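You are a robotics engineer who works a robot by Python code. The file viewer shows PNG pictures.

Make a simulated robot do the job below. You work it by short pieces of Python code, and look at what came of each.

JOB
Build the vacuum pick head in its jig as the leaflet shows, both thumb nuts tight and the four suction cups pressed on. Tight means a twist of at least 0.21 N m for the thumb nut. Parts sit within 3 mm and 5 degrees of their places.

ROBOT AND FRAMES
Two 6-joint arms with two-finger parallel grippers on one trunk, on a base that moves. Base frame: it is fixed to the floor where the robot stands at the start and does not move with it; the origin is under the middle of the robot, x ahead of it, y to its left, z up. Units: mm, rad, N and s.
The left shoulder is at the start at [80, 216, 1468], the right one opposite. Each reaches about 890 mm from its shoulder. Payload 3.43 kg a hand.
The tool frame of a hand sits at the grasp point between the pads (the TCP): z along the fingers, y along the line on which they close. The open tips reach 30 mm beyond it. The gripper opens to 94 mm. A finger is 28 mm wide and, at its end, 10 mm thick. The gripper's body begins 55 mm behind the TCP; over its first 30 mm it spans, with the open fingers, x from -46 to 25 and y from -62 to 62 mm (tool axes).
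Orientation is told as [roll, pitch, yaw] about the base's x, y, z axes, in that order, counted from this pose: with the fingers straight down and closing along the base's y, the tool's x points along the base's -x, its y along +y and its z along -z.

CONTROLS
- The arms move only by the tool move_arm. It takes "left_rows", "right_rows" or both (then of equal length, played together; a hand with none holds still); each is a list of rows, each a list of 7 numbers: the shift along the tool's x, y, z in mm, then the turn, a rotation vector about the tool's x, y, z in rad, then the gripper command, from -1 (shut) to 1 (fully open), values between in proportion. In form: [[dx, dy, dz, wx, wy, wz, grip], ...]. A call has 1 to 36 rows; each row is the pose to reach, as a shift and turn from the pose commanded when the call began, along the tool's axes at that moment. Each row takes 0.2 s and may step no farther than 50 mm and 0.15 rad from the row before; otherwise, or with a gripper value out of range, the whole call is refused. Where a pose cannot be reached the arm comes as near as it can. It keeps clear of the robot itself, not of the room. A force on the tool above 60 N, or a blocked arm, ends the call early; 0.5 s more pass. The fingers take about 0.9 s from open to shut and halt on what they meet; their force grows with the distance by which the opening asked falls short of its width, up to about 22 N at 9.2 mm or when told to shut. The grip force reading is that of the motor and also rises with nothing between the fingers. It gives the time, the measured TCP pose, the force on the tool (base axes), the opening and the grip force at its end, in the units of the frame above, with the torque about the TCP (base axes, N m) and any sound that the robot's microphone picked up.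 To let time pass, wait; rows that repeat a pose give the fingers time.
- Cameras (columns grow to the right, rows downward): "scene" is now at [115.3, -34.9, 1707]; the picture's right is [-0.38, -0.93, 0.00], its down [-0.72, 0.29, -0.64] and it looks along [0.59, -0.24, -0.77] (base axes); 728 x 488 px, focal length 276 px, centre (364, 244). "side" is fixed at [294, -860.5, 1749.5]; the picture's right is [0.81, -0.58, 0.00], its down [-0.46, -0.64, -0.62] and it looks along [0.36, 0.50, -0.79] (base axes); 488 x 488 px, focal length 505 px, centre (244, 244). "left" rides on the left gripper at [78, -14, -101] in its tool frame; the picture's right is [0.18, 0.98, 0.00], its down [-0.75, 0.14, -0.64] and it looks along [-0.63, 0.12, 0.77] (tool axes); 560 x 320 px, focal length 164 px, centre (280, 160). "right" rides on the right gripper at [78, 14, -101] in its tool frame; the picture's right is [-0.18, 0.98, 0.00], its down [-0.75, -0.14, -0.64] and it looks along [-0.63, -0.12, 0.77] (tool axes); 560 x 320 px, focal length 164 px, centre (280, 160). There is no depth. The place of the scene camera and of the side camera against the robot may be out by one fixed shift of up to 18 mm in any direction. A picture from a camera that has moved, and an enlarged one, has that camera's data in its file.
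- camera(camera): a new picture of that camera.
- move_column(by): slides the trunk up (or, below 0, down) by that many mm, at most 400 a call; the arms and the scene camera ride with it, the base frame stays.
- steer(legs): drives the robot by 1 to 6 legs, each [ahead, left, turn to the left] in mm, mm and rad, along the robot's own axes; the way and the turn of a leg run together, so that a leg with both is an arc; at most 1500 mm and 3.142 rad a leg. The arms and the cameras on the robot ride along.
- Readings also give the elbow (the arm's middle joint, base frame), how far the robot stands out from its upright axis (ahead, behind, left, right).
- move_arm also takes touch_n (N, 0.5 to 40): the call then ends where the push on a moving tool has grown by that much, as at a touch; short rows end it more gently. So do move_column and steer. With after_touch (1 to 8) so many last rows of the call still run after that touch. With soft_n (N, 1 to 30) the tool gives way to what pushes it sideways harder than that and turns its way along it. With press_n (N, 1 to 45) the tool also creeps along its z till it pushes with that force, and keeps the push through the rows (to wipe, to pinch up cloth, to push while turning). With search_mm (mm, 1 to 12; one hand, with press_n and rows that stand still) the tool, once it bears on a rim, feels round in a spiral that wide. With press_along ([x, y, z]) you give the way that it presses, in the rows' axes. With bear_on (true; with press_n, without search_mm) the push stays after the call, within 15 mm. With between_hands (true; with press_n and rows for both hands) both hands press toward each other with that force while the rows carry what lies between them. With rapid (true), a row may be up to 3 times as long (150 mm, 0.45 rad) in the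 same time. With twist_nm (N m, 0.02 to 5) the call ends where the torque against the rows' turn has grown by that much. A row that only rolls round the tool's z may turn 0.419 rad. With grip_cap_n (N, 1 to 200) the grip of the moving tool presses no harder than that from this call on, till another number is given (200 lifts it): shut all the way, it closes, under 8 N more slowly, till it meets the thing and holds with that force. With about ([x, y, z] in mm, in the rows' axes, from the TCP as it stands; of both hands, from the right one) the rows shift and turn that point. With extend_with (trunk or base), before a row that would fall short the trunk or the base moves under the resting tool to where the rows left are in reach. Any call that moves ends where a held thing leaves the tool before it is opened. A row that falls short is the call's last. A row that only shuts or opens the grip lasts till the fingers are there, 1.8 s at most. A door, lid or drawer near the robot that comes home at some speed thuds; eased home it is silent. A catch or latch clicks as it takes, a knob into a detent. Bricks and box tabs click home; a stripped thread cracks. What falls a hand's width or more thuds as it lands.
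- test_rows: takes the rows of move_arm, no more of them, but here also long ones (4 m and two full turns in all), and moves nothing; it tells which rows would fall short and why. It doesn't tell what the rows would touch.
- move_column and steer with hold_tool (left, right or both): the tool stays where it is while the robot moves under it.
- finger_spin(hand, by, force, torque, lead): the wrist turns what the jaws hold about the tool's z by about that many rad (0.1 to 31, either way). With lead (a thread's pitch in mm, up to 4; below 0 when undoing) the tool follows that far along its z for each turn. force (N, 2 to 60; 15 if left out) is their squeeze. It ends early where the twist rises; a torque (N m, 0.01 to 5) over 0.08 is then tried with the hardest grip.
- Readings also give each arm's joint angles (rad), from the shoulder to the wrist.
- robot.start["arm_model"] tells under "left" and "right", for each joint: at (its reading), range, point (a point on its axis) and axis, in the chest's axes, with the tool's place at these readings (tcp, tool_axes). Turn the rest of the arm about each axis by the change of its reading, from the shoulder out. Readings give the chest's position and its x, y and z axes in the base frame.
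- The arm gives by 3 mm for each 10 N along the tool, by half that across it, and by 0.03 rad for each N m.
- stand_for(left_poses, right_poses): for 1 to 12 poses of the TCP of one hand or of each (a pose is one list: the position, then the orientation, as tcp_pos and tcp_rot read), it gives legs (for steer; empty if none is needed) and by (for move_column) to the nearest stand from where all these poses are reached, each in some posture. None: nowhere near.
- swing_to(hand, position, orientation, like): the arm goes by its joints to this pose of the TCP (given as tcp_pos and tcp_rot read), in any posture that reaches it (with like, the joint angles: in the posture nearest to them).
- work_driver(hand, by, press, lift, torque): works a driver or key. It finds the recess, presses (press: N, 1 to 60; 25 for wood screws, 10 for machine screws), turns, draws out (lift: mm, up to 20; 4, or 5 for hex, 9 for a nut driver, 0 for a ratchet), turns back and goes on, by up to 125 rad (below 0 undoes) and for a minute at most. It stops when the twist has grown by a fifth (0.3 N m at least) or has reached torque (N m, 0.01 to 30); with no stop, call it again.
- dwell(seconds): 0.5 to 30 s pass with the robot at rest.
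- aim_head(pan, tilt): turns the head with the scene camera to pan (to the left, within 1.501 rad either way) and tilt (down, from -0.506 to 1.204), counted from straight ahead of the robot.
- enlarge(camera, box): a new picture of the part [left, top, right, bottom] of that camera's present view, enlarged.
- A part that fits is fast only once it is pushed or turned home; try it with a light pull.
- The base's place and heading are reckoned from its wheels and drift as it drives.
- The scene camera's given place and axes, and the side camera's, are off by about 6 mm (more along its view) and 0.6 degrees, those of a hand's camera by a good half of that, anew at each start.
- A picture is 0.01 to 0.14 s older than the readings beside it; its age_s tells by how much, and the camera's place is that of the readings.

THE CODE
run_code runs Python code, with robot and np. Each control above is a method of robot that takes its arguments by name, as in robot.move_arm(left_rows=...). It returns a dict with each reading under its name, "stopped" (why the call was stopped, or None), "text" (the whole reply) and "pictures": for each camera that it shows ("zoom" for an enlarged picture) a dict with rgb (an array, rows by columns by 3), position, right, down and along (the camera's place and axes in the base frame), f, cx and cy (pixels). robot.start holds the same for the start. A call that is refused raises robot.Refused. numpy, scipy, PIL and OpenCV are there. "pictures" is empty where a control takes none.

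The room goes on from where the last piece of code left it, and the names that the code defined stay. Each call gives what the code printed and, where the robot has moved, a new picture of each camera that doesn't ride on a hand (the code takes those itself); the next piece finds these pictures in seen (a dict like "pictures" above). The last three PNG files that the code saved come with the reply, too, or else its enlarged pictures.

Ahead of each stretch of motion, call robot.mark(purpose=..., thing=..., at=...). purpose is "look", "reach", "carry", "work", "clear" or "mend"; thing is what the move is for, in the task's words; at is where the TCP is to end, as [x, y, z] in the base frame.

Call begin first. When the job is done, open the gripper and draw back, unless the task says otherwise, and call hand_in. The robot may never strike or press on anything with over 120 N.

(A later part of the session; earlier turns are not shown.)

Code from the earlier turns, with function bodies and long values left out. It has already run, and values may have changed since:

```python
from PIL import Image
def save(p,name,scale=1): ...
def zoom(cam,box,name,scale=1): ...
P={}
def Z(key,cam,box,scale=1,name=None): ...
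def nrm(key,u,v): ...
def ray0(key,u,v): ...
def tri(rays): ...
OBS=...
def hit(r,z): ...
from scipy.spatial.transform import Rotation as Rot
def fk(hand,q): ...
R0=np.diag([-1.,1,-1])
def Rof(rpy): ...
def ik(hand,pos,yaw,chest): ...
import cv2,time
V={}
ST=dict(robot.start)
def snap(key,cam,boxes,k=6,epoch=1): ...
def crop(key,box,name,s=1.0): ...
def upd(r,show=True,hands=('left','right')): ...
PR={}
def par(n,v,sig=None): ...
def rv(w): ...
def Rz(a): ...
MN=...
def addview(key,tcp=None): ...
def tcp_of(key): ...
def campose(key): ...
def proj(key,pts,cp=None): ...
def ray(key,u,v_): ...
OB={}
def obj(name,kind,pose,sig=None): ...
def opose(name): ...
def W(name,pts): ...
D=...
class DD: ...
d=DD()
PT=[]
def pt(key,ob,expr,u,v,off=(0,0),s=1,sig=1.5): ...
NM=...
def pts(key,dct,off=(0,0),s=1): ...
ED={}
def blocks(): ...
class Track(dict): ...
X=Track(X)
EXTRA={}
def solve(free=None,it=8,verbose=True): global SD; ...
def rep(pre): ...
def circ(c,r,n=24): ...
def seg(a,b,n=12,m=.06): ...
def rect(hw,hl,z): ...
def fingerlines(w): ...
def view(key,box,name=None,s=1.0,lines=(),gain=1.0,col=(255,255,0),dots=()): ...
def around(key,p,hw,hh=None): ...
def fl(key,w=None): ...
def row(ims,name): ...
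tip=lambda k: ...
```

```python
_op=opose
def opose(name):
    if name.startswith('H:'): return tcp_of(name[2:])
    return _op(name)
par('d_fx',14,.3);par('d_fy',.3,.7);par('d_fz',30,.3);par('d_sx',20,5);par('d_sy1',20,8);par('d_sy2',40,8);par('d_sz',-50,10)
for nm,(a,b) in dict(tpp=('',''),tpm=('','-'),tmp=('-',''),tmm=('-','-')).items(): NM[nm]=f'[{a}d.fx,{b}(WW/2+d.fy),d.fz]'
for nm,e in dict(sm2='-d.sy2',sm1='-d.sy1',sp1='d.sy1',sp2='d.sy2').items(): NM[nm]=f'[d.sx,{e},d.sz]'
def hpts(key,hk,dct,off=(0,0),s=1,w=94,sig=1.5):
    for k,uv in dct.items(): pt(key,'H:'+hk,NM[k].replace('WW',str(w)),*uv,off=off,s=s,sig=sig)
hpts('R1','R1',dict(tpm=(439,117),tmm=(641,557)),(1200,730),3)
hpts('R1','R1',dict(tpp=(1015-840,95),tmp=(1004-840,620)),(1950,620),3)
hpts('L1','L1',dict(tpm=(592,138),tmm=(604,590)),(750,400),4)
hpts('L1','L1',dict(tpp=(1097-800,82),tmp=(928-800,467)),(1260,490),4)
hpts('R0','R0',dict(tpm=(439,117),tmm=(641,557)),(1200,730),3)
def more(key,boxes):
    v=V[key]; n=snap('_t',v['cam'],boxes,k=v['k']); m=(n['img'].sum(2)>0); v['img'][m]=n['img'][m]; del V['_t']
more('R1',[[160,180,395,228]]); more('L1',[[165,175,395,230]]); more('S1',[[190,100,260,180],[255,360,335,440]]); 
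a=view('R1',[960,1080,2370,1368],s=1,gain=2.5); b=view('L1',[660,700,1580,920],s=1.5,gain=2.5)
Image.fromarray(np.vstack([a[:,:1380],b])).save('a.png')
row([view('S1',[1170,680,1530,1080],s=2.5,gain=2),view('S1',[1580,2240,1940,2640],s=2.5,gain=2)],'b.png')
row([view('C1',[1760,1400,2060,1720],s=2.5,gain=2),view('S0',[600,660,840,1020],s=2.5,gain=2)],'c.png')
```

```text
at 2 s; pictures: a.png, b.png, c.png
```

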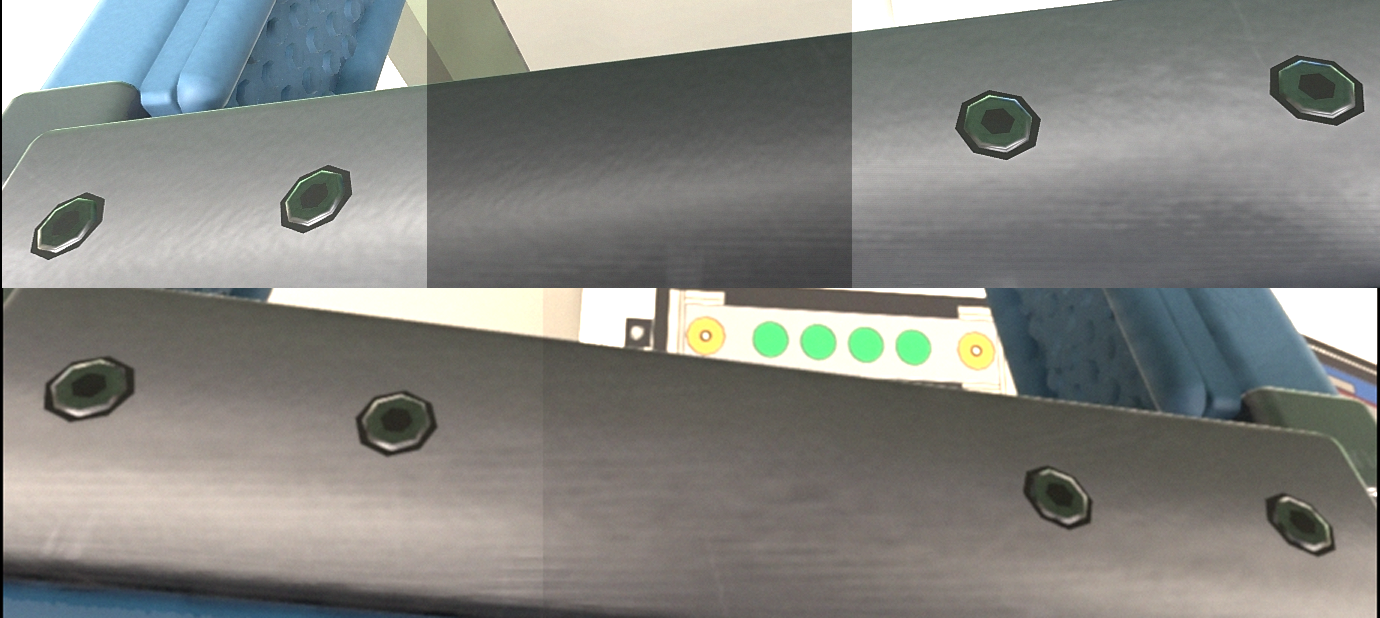

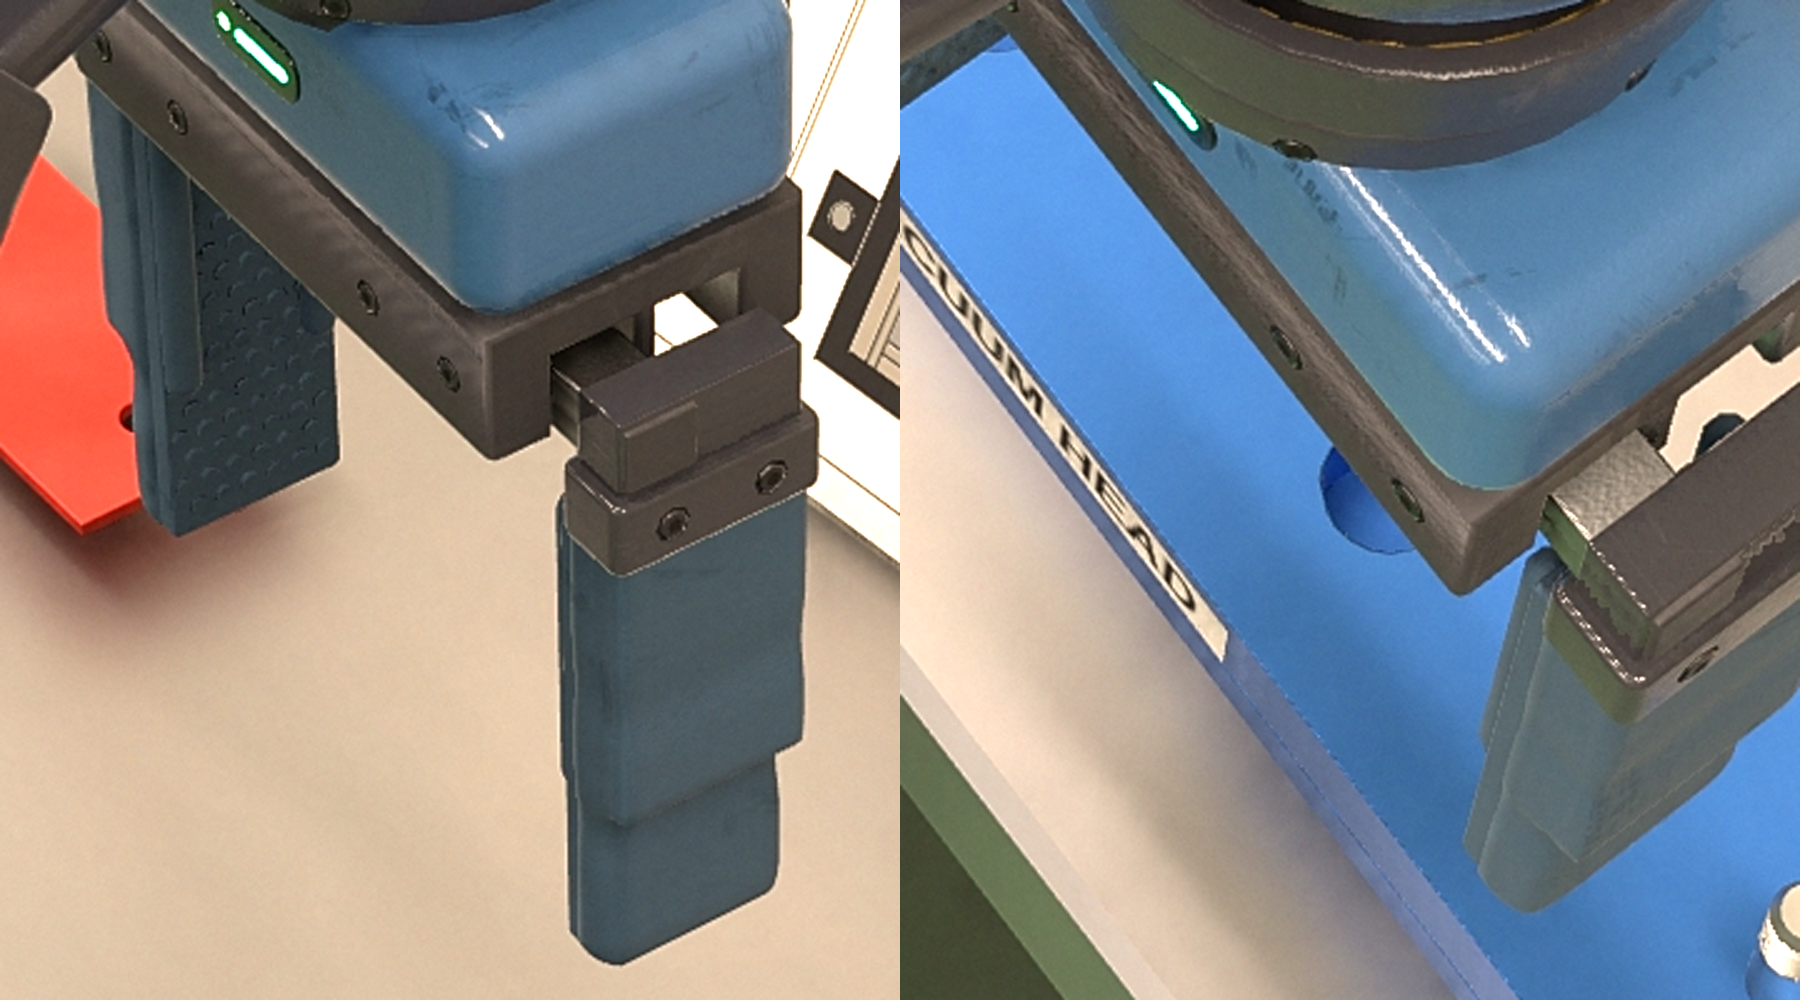

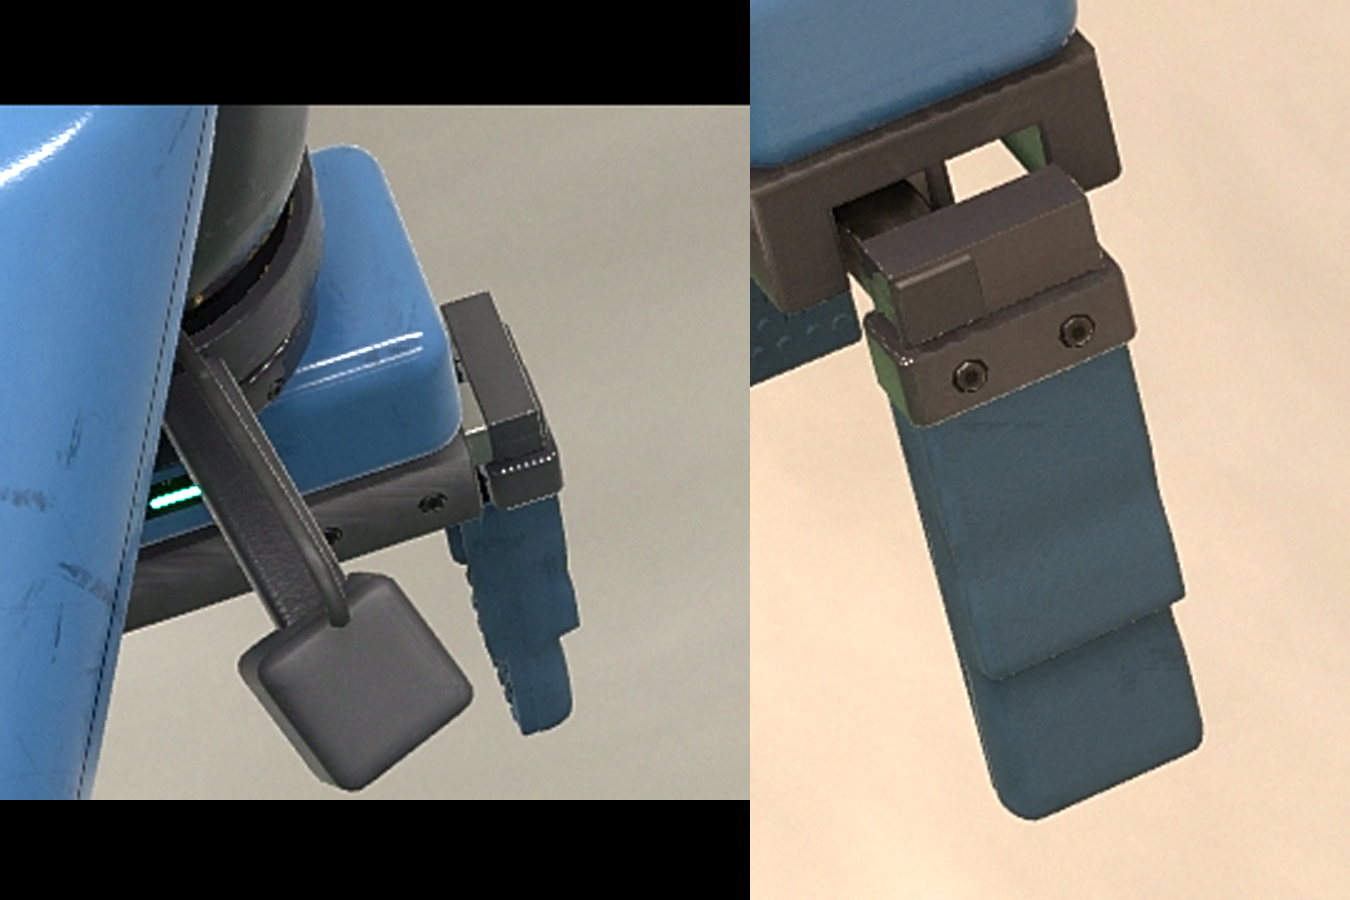

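```python
par('d_qx',9,3);par('d_qy',16,4);par('d_qz',-50,8)
for nm,(a,b) in dict(qpp=('',''),qpm=('','-'),qmp=('-',''),qmm=('-','-')).items(): NM[nm]=f'[{a}d.qx,{b}(WW/2+d.qy),d.qz]'
hpts('R1','R1',dict(sm2=(67.5,226),sm1=(316,199),sp1=(998,124.5),sp2=(1317,90.5)),(960,1080),1)
hpts('L1','L1',dict(sm2=(89.5,388.5-288),sm1=(396.5,423.5-288),sp1=(1058,497-288),sp2=(1300.5,524-288)),(660,700),1.5)
hpts('S1','L1',dict(sp2=(101,45),sp1=(177.5,117),sm1=(368,297.5),sm2=(449,374),tpp=(176,538),tmp=(341,464),qpm=(673.5,523),qmm=(770,476)),(1170,680),2.5)
hpts('S1','R1',dict(sm1=(1286-900,347),sm2=(1408-900,500)),(1580,2240),2.5)
hpts('C1','L1',dict(sm2=(431,502)),(1760,1400),2.5)
hpts('S0','L0',dict(qpm=(969.5-750,377),qmm=(1077-750,330)),(600,660),2.5)
hpts('s_rh','R0',dict(qpm=(689.5,638),qmm=(770,586.5)))
hpts('cj','L0',dict(sm2=(361,359)))
solve(it=40); rep(('m_','o_','ep','v_'))
def dims(): print({k[2:]:round(float(X[k][0]),2) for k in X if k.startswith('d_')})
def bad(th=2):
    for o in PT:
        e=proj(o[0],W(o[1],o[2]()))-o[3]
        if np.linalg.norm(e)>th: print(o[0],o[1],o[5],e)
dims();bad()
for k,v in dict(rcup=14,rnuto=15,nh=16,fh=27,rfo=7,ch=28,rstem=6.5,rbel=12,zbel=12).items(): par('d_'+k,v,3)
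def cl(c): return np.vstack([c,c[:1]])
def prims(kind):
    if kind=='blue':
        r=rect(d.hw,d.hl,0); return [seg(r[i],r[i+1],24 if i%2==0 else 8) for i in range(4)]+[circ([0,s*d.hy,0],d.rbh) for s in(1,-1)]+[circ([0,s*d.sy,d.sh],d.rst,12) for s in(1,-1)]
    if kind=='plate':
        r=rect(d.phw,d.phl,0); return [seg(r[i],r[i+1],24 if i%2==0 else 8) for i in range(4)]+[circ([0,s*d.sy,0],d.rph,16) for s in(1,-1)]+[circ([0,y,d.barbh],d.rbarb,10) for y in(d.b2,d.b1,-d.b1,-d.b2)]
    if kind=='gask':
        r=rect(d.ghw,d.ghl,0); return [seg(r[i],r[i+1],24 if i%2==0 else 8) for i in range(4)]+[circ([0,s*d.hy,0],d.rg2) for s in(1,-1)]+[circ([0,s*d.sy,0],d.rg1,16) for s in(1,-1)]
    if kind=='jig':
        L=[]
        for s in(1,-1):
            L.append(seg([-d.ja,s*d.jb,d.jh],[d.ja,s*d.jb,d.jh]))
            for t in(1,-1): L.append(seg([t*d.ja,s*d.jc,d.jh],[t*d.ja,s*(d.jc+29),d.jh],8)); L.append(seg([t*d.jai,s*d.jc,0],[t*d.jai,s*(d.jc+29),0],8))
        return L
    if kind=='nut': return [circ([0,0,0],d.rnut),circ([0,0,0],d.rnuto,36),circ([0,0,-d.nh],d.rnuto,36)]
    if kind=='fil': return [circ([0,0,0],d.rfil),circ([0,0,-1.5],d.rfo),circ([0,0,-d.fh+1.5],d.rfo)]
    if kind=='cup': return [circ([0,0,0],d.rcup,36),circ([0,0,-d.zbel],d.rbel,36),circ([0,0,-d.ch],d.rstem)]
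def model(names): return [W(n,l) for n in names for l in prims(OB[n])]
view('S0',[1380,1460,2520,2300],'a.png',1.5,dots=model(OB),gain=1.4)
view('C1',[1950,1440,2880,2050],'b.png',2,dots=model(OB),gain=1.6)
view('L0',[0,300,700,700],'c.png',2.5,dots=model(OB),gain=1.4)
```

```text
rms 0.334187426619944 360
m_left [-1.82  1.23 -0.61  0.05  4.27 -0.47] [0.46 0.16 0.74 2.06 1.22 1.11]
m_right [-3.05  0.2   1.33  2.86 -7.74  0.15] [0.45 0.16 0.73 2.09 1.19 1.02]
m_side [-7.83 -9.85 -2.05 -1.52 -0.61  4.38] [1.63 1.07 1.54 1.36 1.71 1.31]
m_scene [ -8.12  -6.06 -11.01  -1.55  -4.91   1.05] [1.97 1.73 2.21 3.05 2.51 2.36]
ep0 [ 2.94 -0.52 -2.15] [0.81 1.02 1.39]
v_C0 [-0.08 -0.06 -0.08  0.07  0.23 -0.01] [0.77 0.76 0.78 1.75 1.63 1.86]
v_L0 [ 0.22 -0.15 -0.04  0.3  -0.14  0.56] [0.45 0.46 0.41 1.03 1.1  1.1 ]
v_R0 [-0.14  0.17  0.06 -0.08 -0.05 -0.06] [0.46 0.46 0.49 1.3  1.3  1.3 ]
v_C1 [ 0.05  0.04  0.03  0.12 -0.24  0.1 ] [0.77 0.76 0.79 1.78 1.66 1.89]
v_L1 [ 0.03 -0.06  0.25 -0.42  0.52  0.39] [0.44 0.45 0.39 0.99 1.07 1.08]
v_R1 [-0.08  0.07 -0.24 -0.38 -0.05  0.12] [0.44 0.45 0.4  1.   1.17 1.12]
o_blue [ 546.14 -621.3   871.84   -0.31] [0.61 0.48 0.95 1.35]
o_jig [ 652.8  -188.5   861.73   18.48] [0.7  0.55 0.88 1.33]
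o_plate [ 812.93 -552.07  863.4    25.51] [0.82 0.55 1.05 2.63]
o_gask [801.4  141.37 863.65  18.68] [1.08 1.26 1.26 2.29]
o_nutA [ 649.77 -459.    872.77] [0.72 0.51 0.95]
o_nutB [ 659.88 -545.54  872.91] [0.95 0.69 1.55]
o_filA [ 691.7  -437.17  882.9 ] [0.71 0.5  0.93]
o_filB [ 660.61 -603.19  882.46] [0.94 0.57 1.28]
o_cup1 [ 726.92 -427.    883.23] [0.77 0.58 1.03]
o_cup2 [ 727.99 -487.1   883.05] [0.76 0.59 1.02]
o_cup3 [ 729.1  -546.89  883.15] [0.77 0.6  1.01]
o_cup4 [ 730.17 -606.72  882.42] [0.78 0.63 1.04]
{'hw': 24.73, 'hl': 124.37, 'bh': 21.1, 'hy': 37.92, 'sy': 107.81, 'sh': 24.56, 'ja': 35.46, 'jb': 137.37, 'jc': 94.8, 'jh': 11.71, 'jai': 25.83, 'jch': 3.82, 'ph': 12.0, 'phw': 24.5, 'phl': 123.0, 'ghw': 24.37, 'ghl': 124.61, 'gh': 2.0, 'rbh': 7.5, 'rst': 3.0, 'rph': 4.7, 'rg1': 5.0, 'rg2': 8.2, 'rcup': 14.0, 'rnut': 4.2, 'rfil': 5.6, 'b1': 18.8, 'b2': 56.95, 'barbh': 11.24, 'rbarb': 2.0, 'jby': 161.92, 'jbz': -5.55, 'rbolt': 4.0, 'fx': 13.88, 'fy': 0.74, 'fz': 30.0, 'sx': 24.15, 'sy1': 21.56, 'sy2': 39.33, 'sz': -64.16, 'qx': 7.46, 'qy': 16.1, 'qz': -48.59}
S0 jig [d.ja,-d.jb,0] [0.32 2.2 ]
S0 jig [d.jai,-d.jc,0] [ 0.29 -6.94]
C0 jig [-d.ja,-d.jb,d.jh] [-0.4  -1.97]
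S0 blue [-d.hw,-d.hl,-d.bh] [-3.12  0.53]
a.png S0 off [1380, 1460] s 1.5
b.png C1 off [1950, 1440] s 2
c.png L0 off [0, 300] s 2.5
at 2 s; pictures: a.png, b.png, c.png
```

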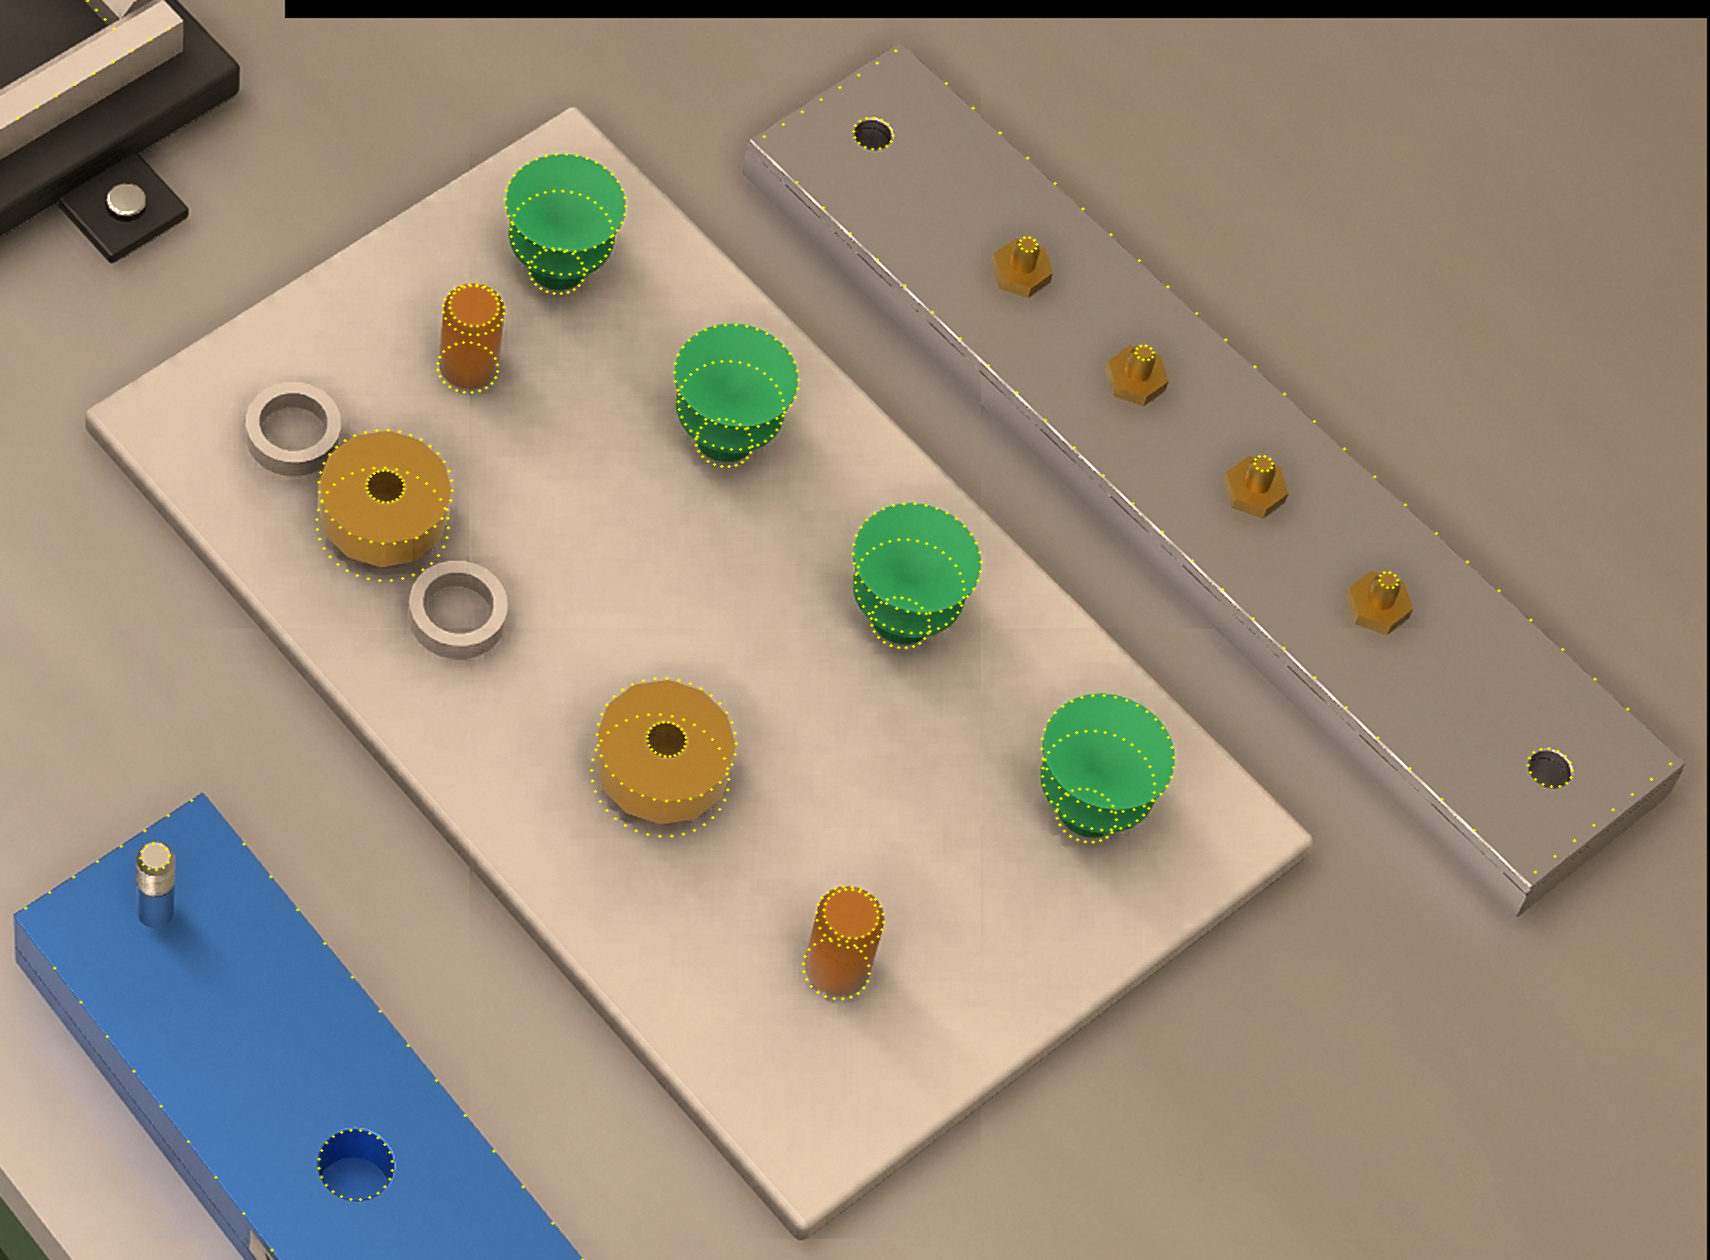

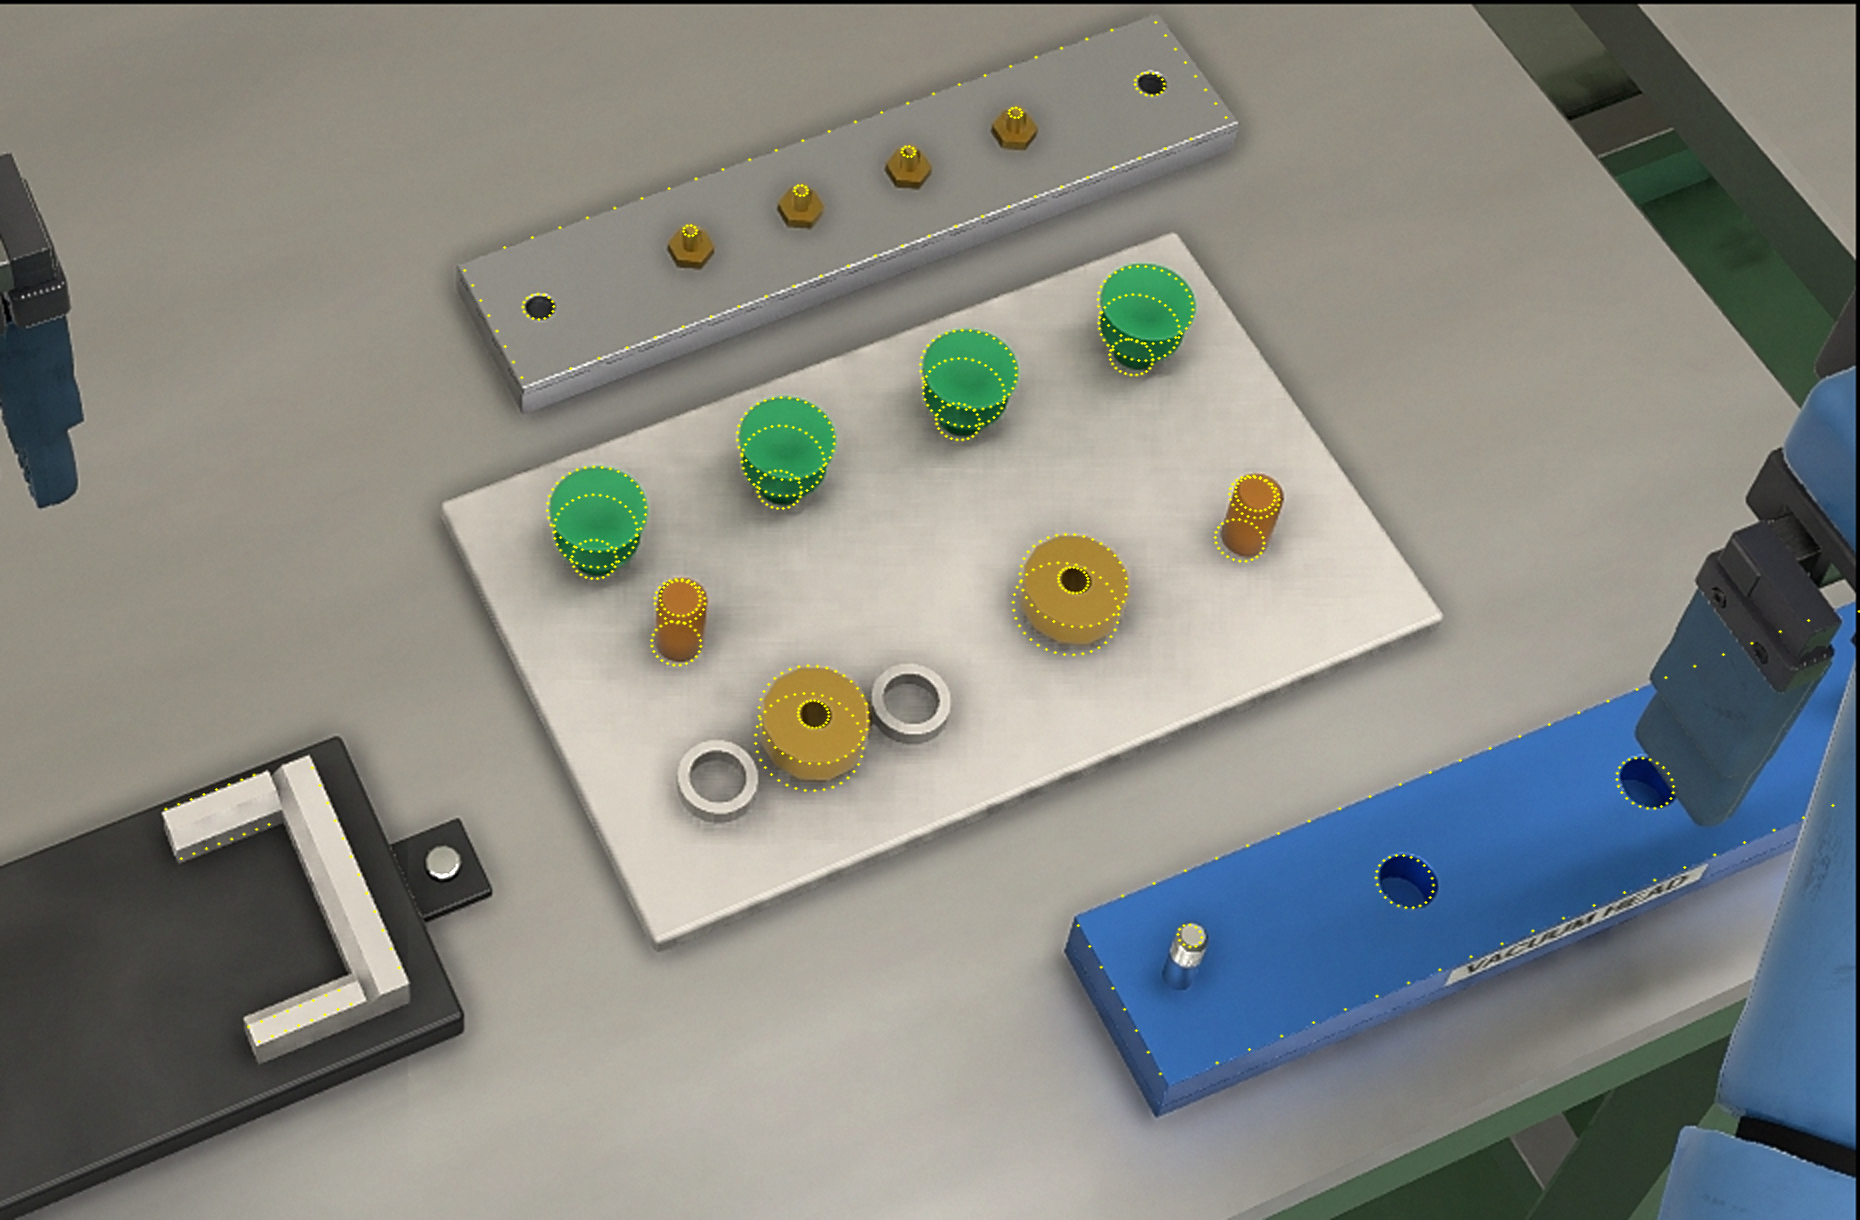

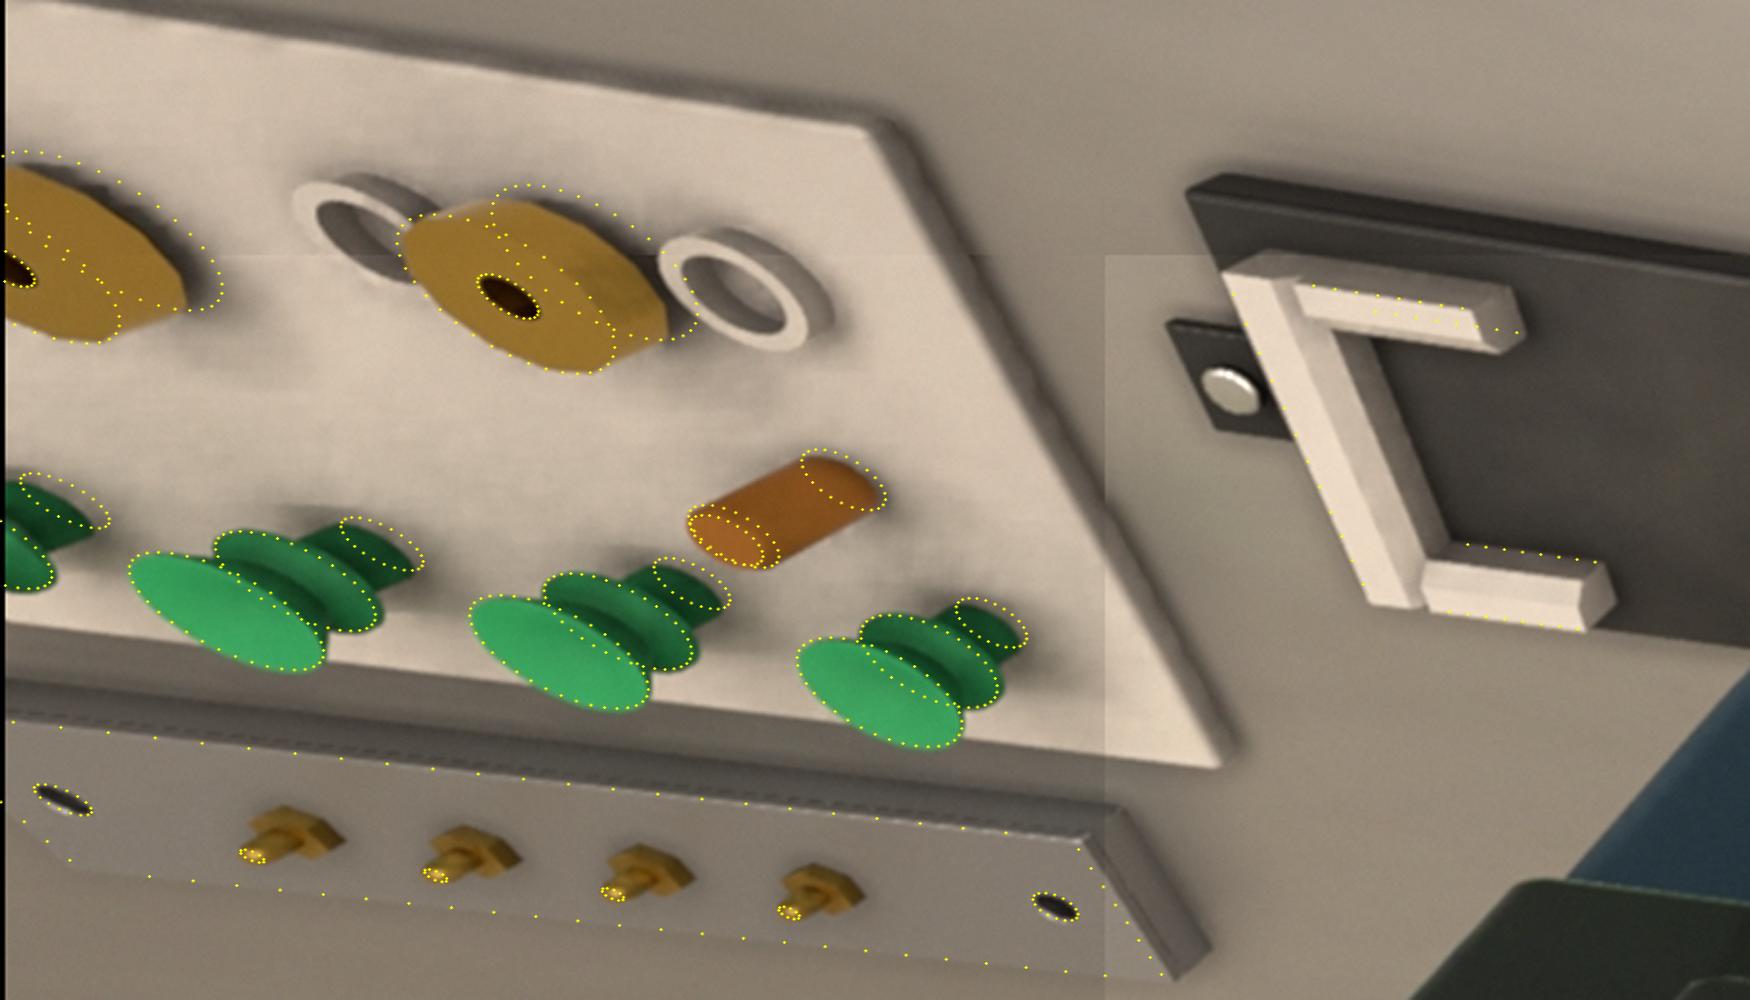

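```python
from scipy.ndimage import map_coordinates, gaussian_filter1d
from scipy.interpolate import BSpline
for k,v in dict(nh=11,rnuto=14.7,fh=26,rfo=6.8,ch=26,phl=124.4,phw=24.7).items(): par('d_'+k,v,2)
PT[:]=[o for o in PT if np.linalg.norm(proj(o[0],W(o[1],o[2]()))-o[3])<2.5]
def edges(key,ob,which=None,rng=3,th=4,sig=1.5,mask=None):
    kind=OB[ob]; L=prims(kind); img=V[key]['img']; idx=[];UV=[];N=[];o=0; cp=campose(key)
    for j,l in enumerate(L):
        if which is None or j in which:
            w=W(ob,l); uv=proj(key,w,cp); closed=np.linalg.norm(l[0]-l[-1])<1.5*np.linalg.norm(l[0]-l[1])
            t=(np.roll(uv,-1,0)-np.roll(uv,1,0)) if closed else np.gradient(uv,axis=0)
            t/=np.linalg.norm(t,axis=1)[:,None]; n=np.stack([-t[:,1],t[:,0]],1); c=w.mean(0); tc=(cp[0]-c)[:2]; tc=tc/np.linalg.norm(tc)
            for i in range(len(l)):
                if (w[i]-cp[0])@cp[1][:,2]<10: continue
                if closed:
                    dd=(w[i]-c)[:2]@tc/np.linalg.norm((w[i]-c)[:2])
                    if (kind,j) in(('nut',2),('fil',2),('cup',1),('cup',2)) and dd<.3: continue
                    if (kind,j)==('fil',1) and (dd>0 or dd<-.6): continue
                if mask is not None and not mask(w[i],uv[i]): continue
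                x0,y0=int(uv[i,0]),int(uv[i,1]); m=int(rng)+8
                if x0<m or y0<m or x0+m>=img.shape[1] or y0+m>=img.shape[0]: continue
                pa=img[y0-m:y0+m+1,x0-m:x0+m+1].astype(np.float32)
                if (pa.sum(2)==0).sum()>20: continue
                s=np.arange(-rng-2,rng+2.01,.25); q=uv[i]-.5-[x0-m,y0-m]+s[:,None,None]*n[i]+np.array([-1,0,1.])[None,:,None]*t[i]
                pr=cv2.remap(pa,q[...,0].astype(np.float32),q[...,1].astype(np.float32),cv2.INTER_LINEAR).mean(1)
                g=np.linalg.norm(gaussian_filter1d(pr,3,axis=0,order=1),axis=1)*4; g[:8]=0;g[-8:]=0; b=g.argmax()
                if g[b]<th or b<=8 or b>=len(s)-9: continue
                sb=s[b]+.125*(g[b-1]-g[b+1])/(g[b-1]-2*g[b]+g[b+1]-1e-9)
                idx.append(o+i);UV.append(uv[i]+sb*n[i]);N.append(n[i])
        o+=len(l)
    if len(idx)>=4: ED[(key,ob)]=dict(fn=lambda:np.vstack(prims(kind)),idx=np.array(idx),uv=np.array(UV),n=np.array(N),sig=sig)
    elif (key,ob) in ED: del ED[(key,ob)]
    return len(idx)
small=['nutA','nutB','filA','filB','cup1','cup2','cup3','cup4']
USE={'S0':list(OB),'C0':list(OB),'C1':list(OB),'L0':['jig','nutA','filA','cup1','cup2','cup3'],'L1':['jig','gask','plate','filA','cup1','cup2','cup3','cup4'],'R1':['blue','jig','nutA','filA','filB']}
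for rng in(3,2):
    for k,L in USE.items():
        for ob in L: edges(k,ob,rng=rng)
    solve(it=10)
rep(('m_','o_'));dims()
# motion helpers
def gcmd(w): return float(np.clip(w/47-1,-1,1))
def yawR(y): return Rof([0,0,y])
CMD={'left':tcp_of('L1'),'right':tcp_of('R1')}; GR={'left':1.,'right':1.}
def path(hand,way,R1=None,grip=None,speed=200,n=None,rs=(0,1),gs=(0,.8),hold=0):
    p0,Rc=CMD[hand]; C=np.vstack([p0]+[np.array(w,float) for w in way]); k=min(2,len(C)-1)
    kn=np.r_[[0]*k,np.linspace(0,1,len(C)-k+1),[1]*k]; Q=BSpline(kn,C,k)(np.linspace(0,1,600))
    S=np.r_[0,np.cumsum(np.linalg.norm(np.diff(Q,axis=0),axis=1))]+np.linspace(0,1e-6,600)
    w=np.zeros(3) if R1 is None else Rot.from_matrix(Rc.T@R1).as_rotvec()
    if n is None: n=int(max(2,np.ceil(1.5*S[-1]/(speed*.2)),np.ceil(1.5*np.linalg.norm(w)/.145/(rs[1]-rs[0]))))
    sm=lambda t:(lambda t:t*t*(3-2*t))(np.clip(t,0,1)); rows=[]; g0=GR[hand]; g1=g0 if grip is None else grip
    for i in range(1,n+1):
        t=i/n; s=sm(t)*S[-1]; p=np.array([np.interp(s,S,Q[:,j]) for j in range(3)])
        rows.append([float(a) for a in np.r_[Rc.T@(p-p0),w*sm((t-rs[0])/(rs[1]-rs[0])),g0+(g1-g0)*np.clip((t-gs[0])/(gs[1]-gs[0]),0,1)]])
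    return rows+[rows[-1]]*hold
def play(rows,show=True,**kw):
    r=robot.move_arm(**{h+'_rows':v for h,v in rows.items()},**kw); upd(r,show,tuple(rows))
    for h,v in rows.items():
        p0,Rc=CMD[h]; e=np.array(v[-1]); CMD[h]=(p0+Rc@e[:3],Rc@rv(e[3:6])); GR[h]=e[6]
        if show: print('  cmd',h,CMD[h][0],Rot.from_matrix(CMD[h][1]@R0).as_euler('xyz')*1000)
    return r
robot.mark(purpose='reach',thing='blue base of the vacuum pick head',at=[546,-621,925])
c0=np.array(ST['chest position']); r=upd(robot.move_column(by=-55)); dc=np.array(ST['chest position'])-c0
for h in CMD: CMD[h]=(CMD[h][0]+dc,CMD[h][1])
b=X['o_blue'];g=X['o_gask']
rows={'right':path('right',[[b[0]-8,b[1]-10,942],[b[0],b[1],925]],yawR(-np.pi/2+b[3]/1000),gcmd(70),n=17),
      'left':path('left',[[760,0,1005],[g[0],g[1],950]],yawR(-np.pi/2+g[3]/1000),gcmd(68),n=17)}
print(robot.test_rows(left_rows=rows['left'],right_rows=rows['right'])['text'])
```

```text
rms 0.31152627002377153 4257
rms 0.27175658074788506 4300
m_left [-1.91  1.23 -0.4   0.04  4.47 -0.43] [0.36 0.13 0.64 1.5  1.05 1.01]
m_right [-3.1   0.15  1.56  2.3  -7.44  0.29] [0.37 0.13 0.65 1.61 1.09 0.98]
m_side [-8.83 -9.79 -2.46 -0.78  0.32  3.63] [1.14 0.77 1.21 0.86 1.1  0.97]
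m_scene [ -8.31  -6.17 -12.73  -0.24  -5.57   2.12] [1.21 0.92 1.33 1.9  1.65 1.62]
o_blue [ 546.51 -621.23  871.31   -0.58] [0.52 0.43 0.79 1.07]
o_jig [ 652.94 -188.51  861.76   18.57] [0.61 0.48 0.79 1.06]
o_plate [ 813.14 -552.06  862.96   25.41] [0.64 0.45 0.83 1.18]
o_gask [801.39 141.18 864.19  18.59] [0.88 0.86 0.88 1.22]
o_nutA [ 650.07 -458.86  872.51] [0.54 0.37 0.78]
o_nutB [ 660.19 -545.48  872.38] [0.55 0.4  0.8 ]
o_filA [ 692.09 -437.16  883.37] [0.56 0.38 0.78]
o_filB [ 660.88 -603.27  883.19] [0.57 0.42 0.8 ]
o_cup1 [ 727.32 -426.9   883.16] [0.57 0.39 0.79]
o_cup2 [ 728.42 -486.85  883.12] [0.57 0.4  0.79]
o_cup3 [ 729.54 -546.78  883.09] [0.58 0.41 0.8 ]
o_cup4 [ 730.65 -606.71  883.05] [0.6  0.44 0.8 ]
{'hw': 24.94, 'hl': 124.64, 'bh': 21.41, 'hy': 37.95, 'sy': 107.87, 'sh': 25.21, 'ja': 35.62, 'jb': 137.57, 'jc': 94.91, 'jh': 11.79, 'jai': 25.33, 'jch': 4.08, 'ph': 12.0, 'phw': 24.77, 'phl': 124.74, 'ghw': 24.92, 'ghl': 124.72, 'gh': 2.0, 'rbh': 7.74, 'rst': 2.99, 'rph': 4.42, 'rg1': 4.62, 'rg2': 7.93, 'rcup': 13.99, 'rnut': 4.2, 'rfil': 5.97, 'b1': 18.95, 'b2': 56.98, 'barbh': 12.07, 'rbarb': 1.88, 'jby': 161.91, 'jbz': -5.6, 'rbolt': 4.0, 'fx': 13.86, 'fy': 0.67, 'fz': 29.99, 'sx': 24.17, 'sy1': 21.52, 'sy2': 39.25, 'sz': -64.03, 'qx': 7.46, 'qy': 15.93, 'qz': -48.45, 'rnuto': 14.69, 'nh': 10.06, 'fh': 26.27, 'rfo': 6.87, 'ch': 25.39, 'rstem': 7.16, 'rbel': 12.38, 'zbel': 13.32}
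t 3.3 stopped: None chest [171.4, -169.5, 1413.5]
  left [700.2, -216.4, 1018.5] [0.0, 0.002, 0.001] F [0.0, -0.2, 0.3] T [0.01, 0.01, 0.01] w 94.1 0.0 q [-0.532, 0.539, 0.0, 1.468, 0.0, -2.009, 0.532]
  right [511.2, -666.5, 944.1] [-0.001, 0.002, -0.001] F [-0.9, 0.7, -0.2] T [0.02, 0.01, 0.0] w 94.0 0.0 q [0.827, 0.115, 0.0, 1.868, 0.0, -1.983, -0.827]
left hand would fall short: row 4, 5 (row 4: joint 5 at its end (1 is at the shoulder); short by 11.0 mm and 0.052 rad; another posture of the arm reaches the last pose; with extend_with the robot looks for a place from which the rows are in reach)
at 3 s; pictures: scene, side
```

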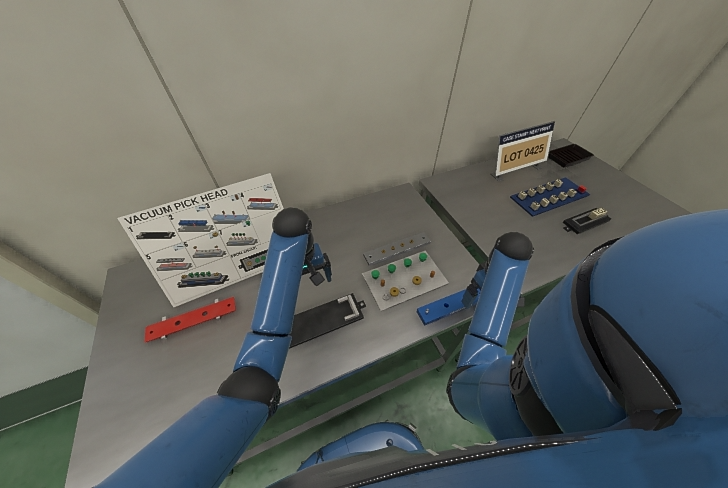

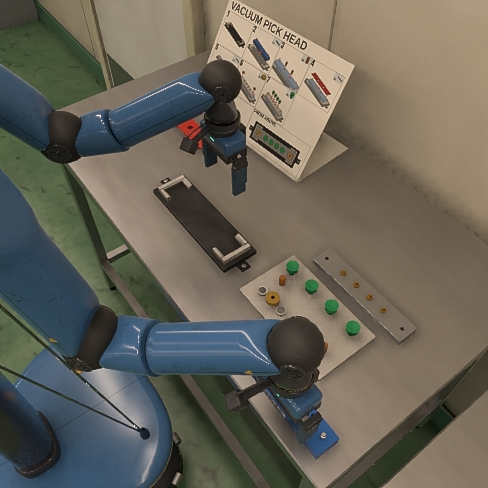

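```python
def fkread(h):
    p,R=fk(h,ST[h+'_joint angles']); A=np.array(ST['chest axes']).T; return A@p+ST['chest position'],A@R
snap('L2','left',[[0,0,520,175]],k=4); snap('R2','right',[[190,50,560,200]],k=6)
snap('C2','scene',[[140,290,240,346],[280,232,480,350]]); snap('S2','side',[[195,125,262,200],[255,375,345,450]])
for k in('L2','R2','C2','S2'): addview(k)
for k in('L2','R2'):
    v=V[k];h=v['cam'];p,R,w=v[h]; print(k,p,v['pos']-R@MN[h][0],fkread(h)[0])
for k in('L1','R1','C1'): PR['v_'+k]=(np.zeros(6),np.array([1.5]*3+[2.5]*3))
def vis(key):
    # mask: points not hidden by this hand's own fingers or body
    v=V[key]; h=v['cam']; p,R=tcp_of(key); c=R.T@(campose(key)[0]-p); w=v[h][2]
    def m(P3,uv):
        q=R.T@(P3-p); t=np.linspace(0.02,.99,60)[:,None]; s=c+(q-c)*t
        fing=(abs(s[:,0])<15.5)&(abs(s[:,1])>w/2-np.where(s[:,2]<12,3.5,.5))&(abs(s[:,1])<w/2+np.where(s[:,2]<12,19,12))&(s[:,2]<31)&(s[:,2]>-70)
        body=(s[:,0]<25.5)&(s[:,0]>-46)&(abs(s[:,1])<50)&(s[:,2]<-53)
        return not (fing|body).any()
    return m
def align(key,obs,rngs=(8,4,2),free=None):
    for rng in rngs:
        m=vis(key) if V[key]['cam'] in MN else None
        n=[edges(key,ob,rng=rng,mask=m,sig=max(1.5,rng/2)) for ob in obs]
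        solve(free or ['v_'+key],verbose=rng==rngs[-1])
    print(key,dict(zip(obs,n)),[X[f] for f in (free or ['v_'+key])])
align('L2',['jig','gask','plate','filA','cup1','cup2','cup3']);align('R2',['blue','jig','nutA','filB'],(12,6,3,2));align('C2',list(OB))
view('R2',[1140,300,3360,1200],'a.png',.85,dots=model(OB),gain=1.3)
view('L2',[0,0,2080,700],'b.png',.9,dots=model(OB),gain=1.2)
def hdots(hk):
    w=V[hk][V[hk]['cam']][2]; return [W('H:'+hk,[eval(NM[k].replace('WW',str(w))) for k in('sm2','sm1','sp1','sp2','qpp','qpm','qmp','qmm','tpp','tpm','tmp','tmm')])]
row([view('S2',[1180,780,1540,1180],s=2.5,gain=2,dots=hdots('L2')),view('S2',[1560,2290,1920,2690],s=2.5,gain=2,dots=hdots('R2'))],'c.png')
```

```text
L2 [ 700.2 -216.4 1018.5] [ 699.98 -217.02 1017.65] [ 699.91 -217.66 1017.3 ]
R2 [ 511.2 -666.5  944.1] [ 510.68 -666.08  945.86] [ 511.22 -667.5   946.01]
rms 0.26944633666441964 471
L2 {'jig': 79, 'gask': 78, 'plate': 103, 'filA': 36, 'cup1': 59, 'cup2': 61, 'cup3': 55} [array([ 1.4 , -0.27, -0.93, -0.66, -1.99, -0.25])]
rms 0.26238827947508675 162
R2 {'blue': 81, 'jig': 22, 'nutA': 59, 'filB': 0} [array([ 1.71,  0.45,  0.32, -0.08, -1.75, -0.01])]
rms 0.21333169523440915 844
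C2 {'blue': 77, 'jig': 38, 'plate': 132, 'gask': 143, 'nutA': 73, 'nutB': 75, 'filA': 36, 'filB': 36, 'cup1': 59, 'cup2': 58, 'cup3': 57, 'cup4': 60} [array([ 0.68, -0.3 , -0.29,  0.15, -0.59, -0.17])]
a.png R2 off [1140, 300] s 0.85
b.png L2 off [0, 0] s 0.9
at 3 s; pictures: a.png, b.png, c.png
```

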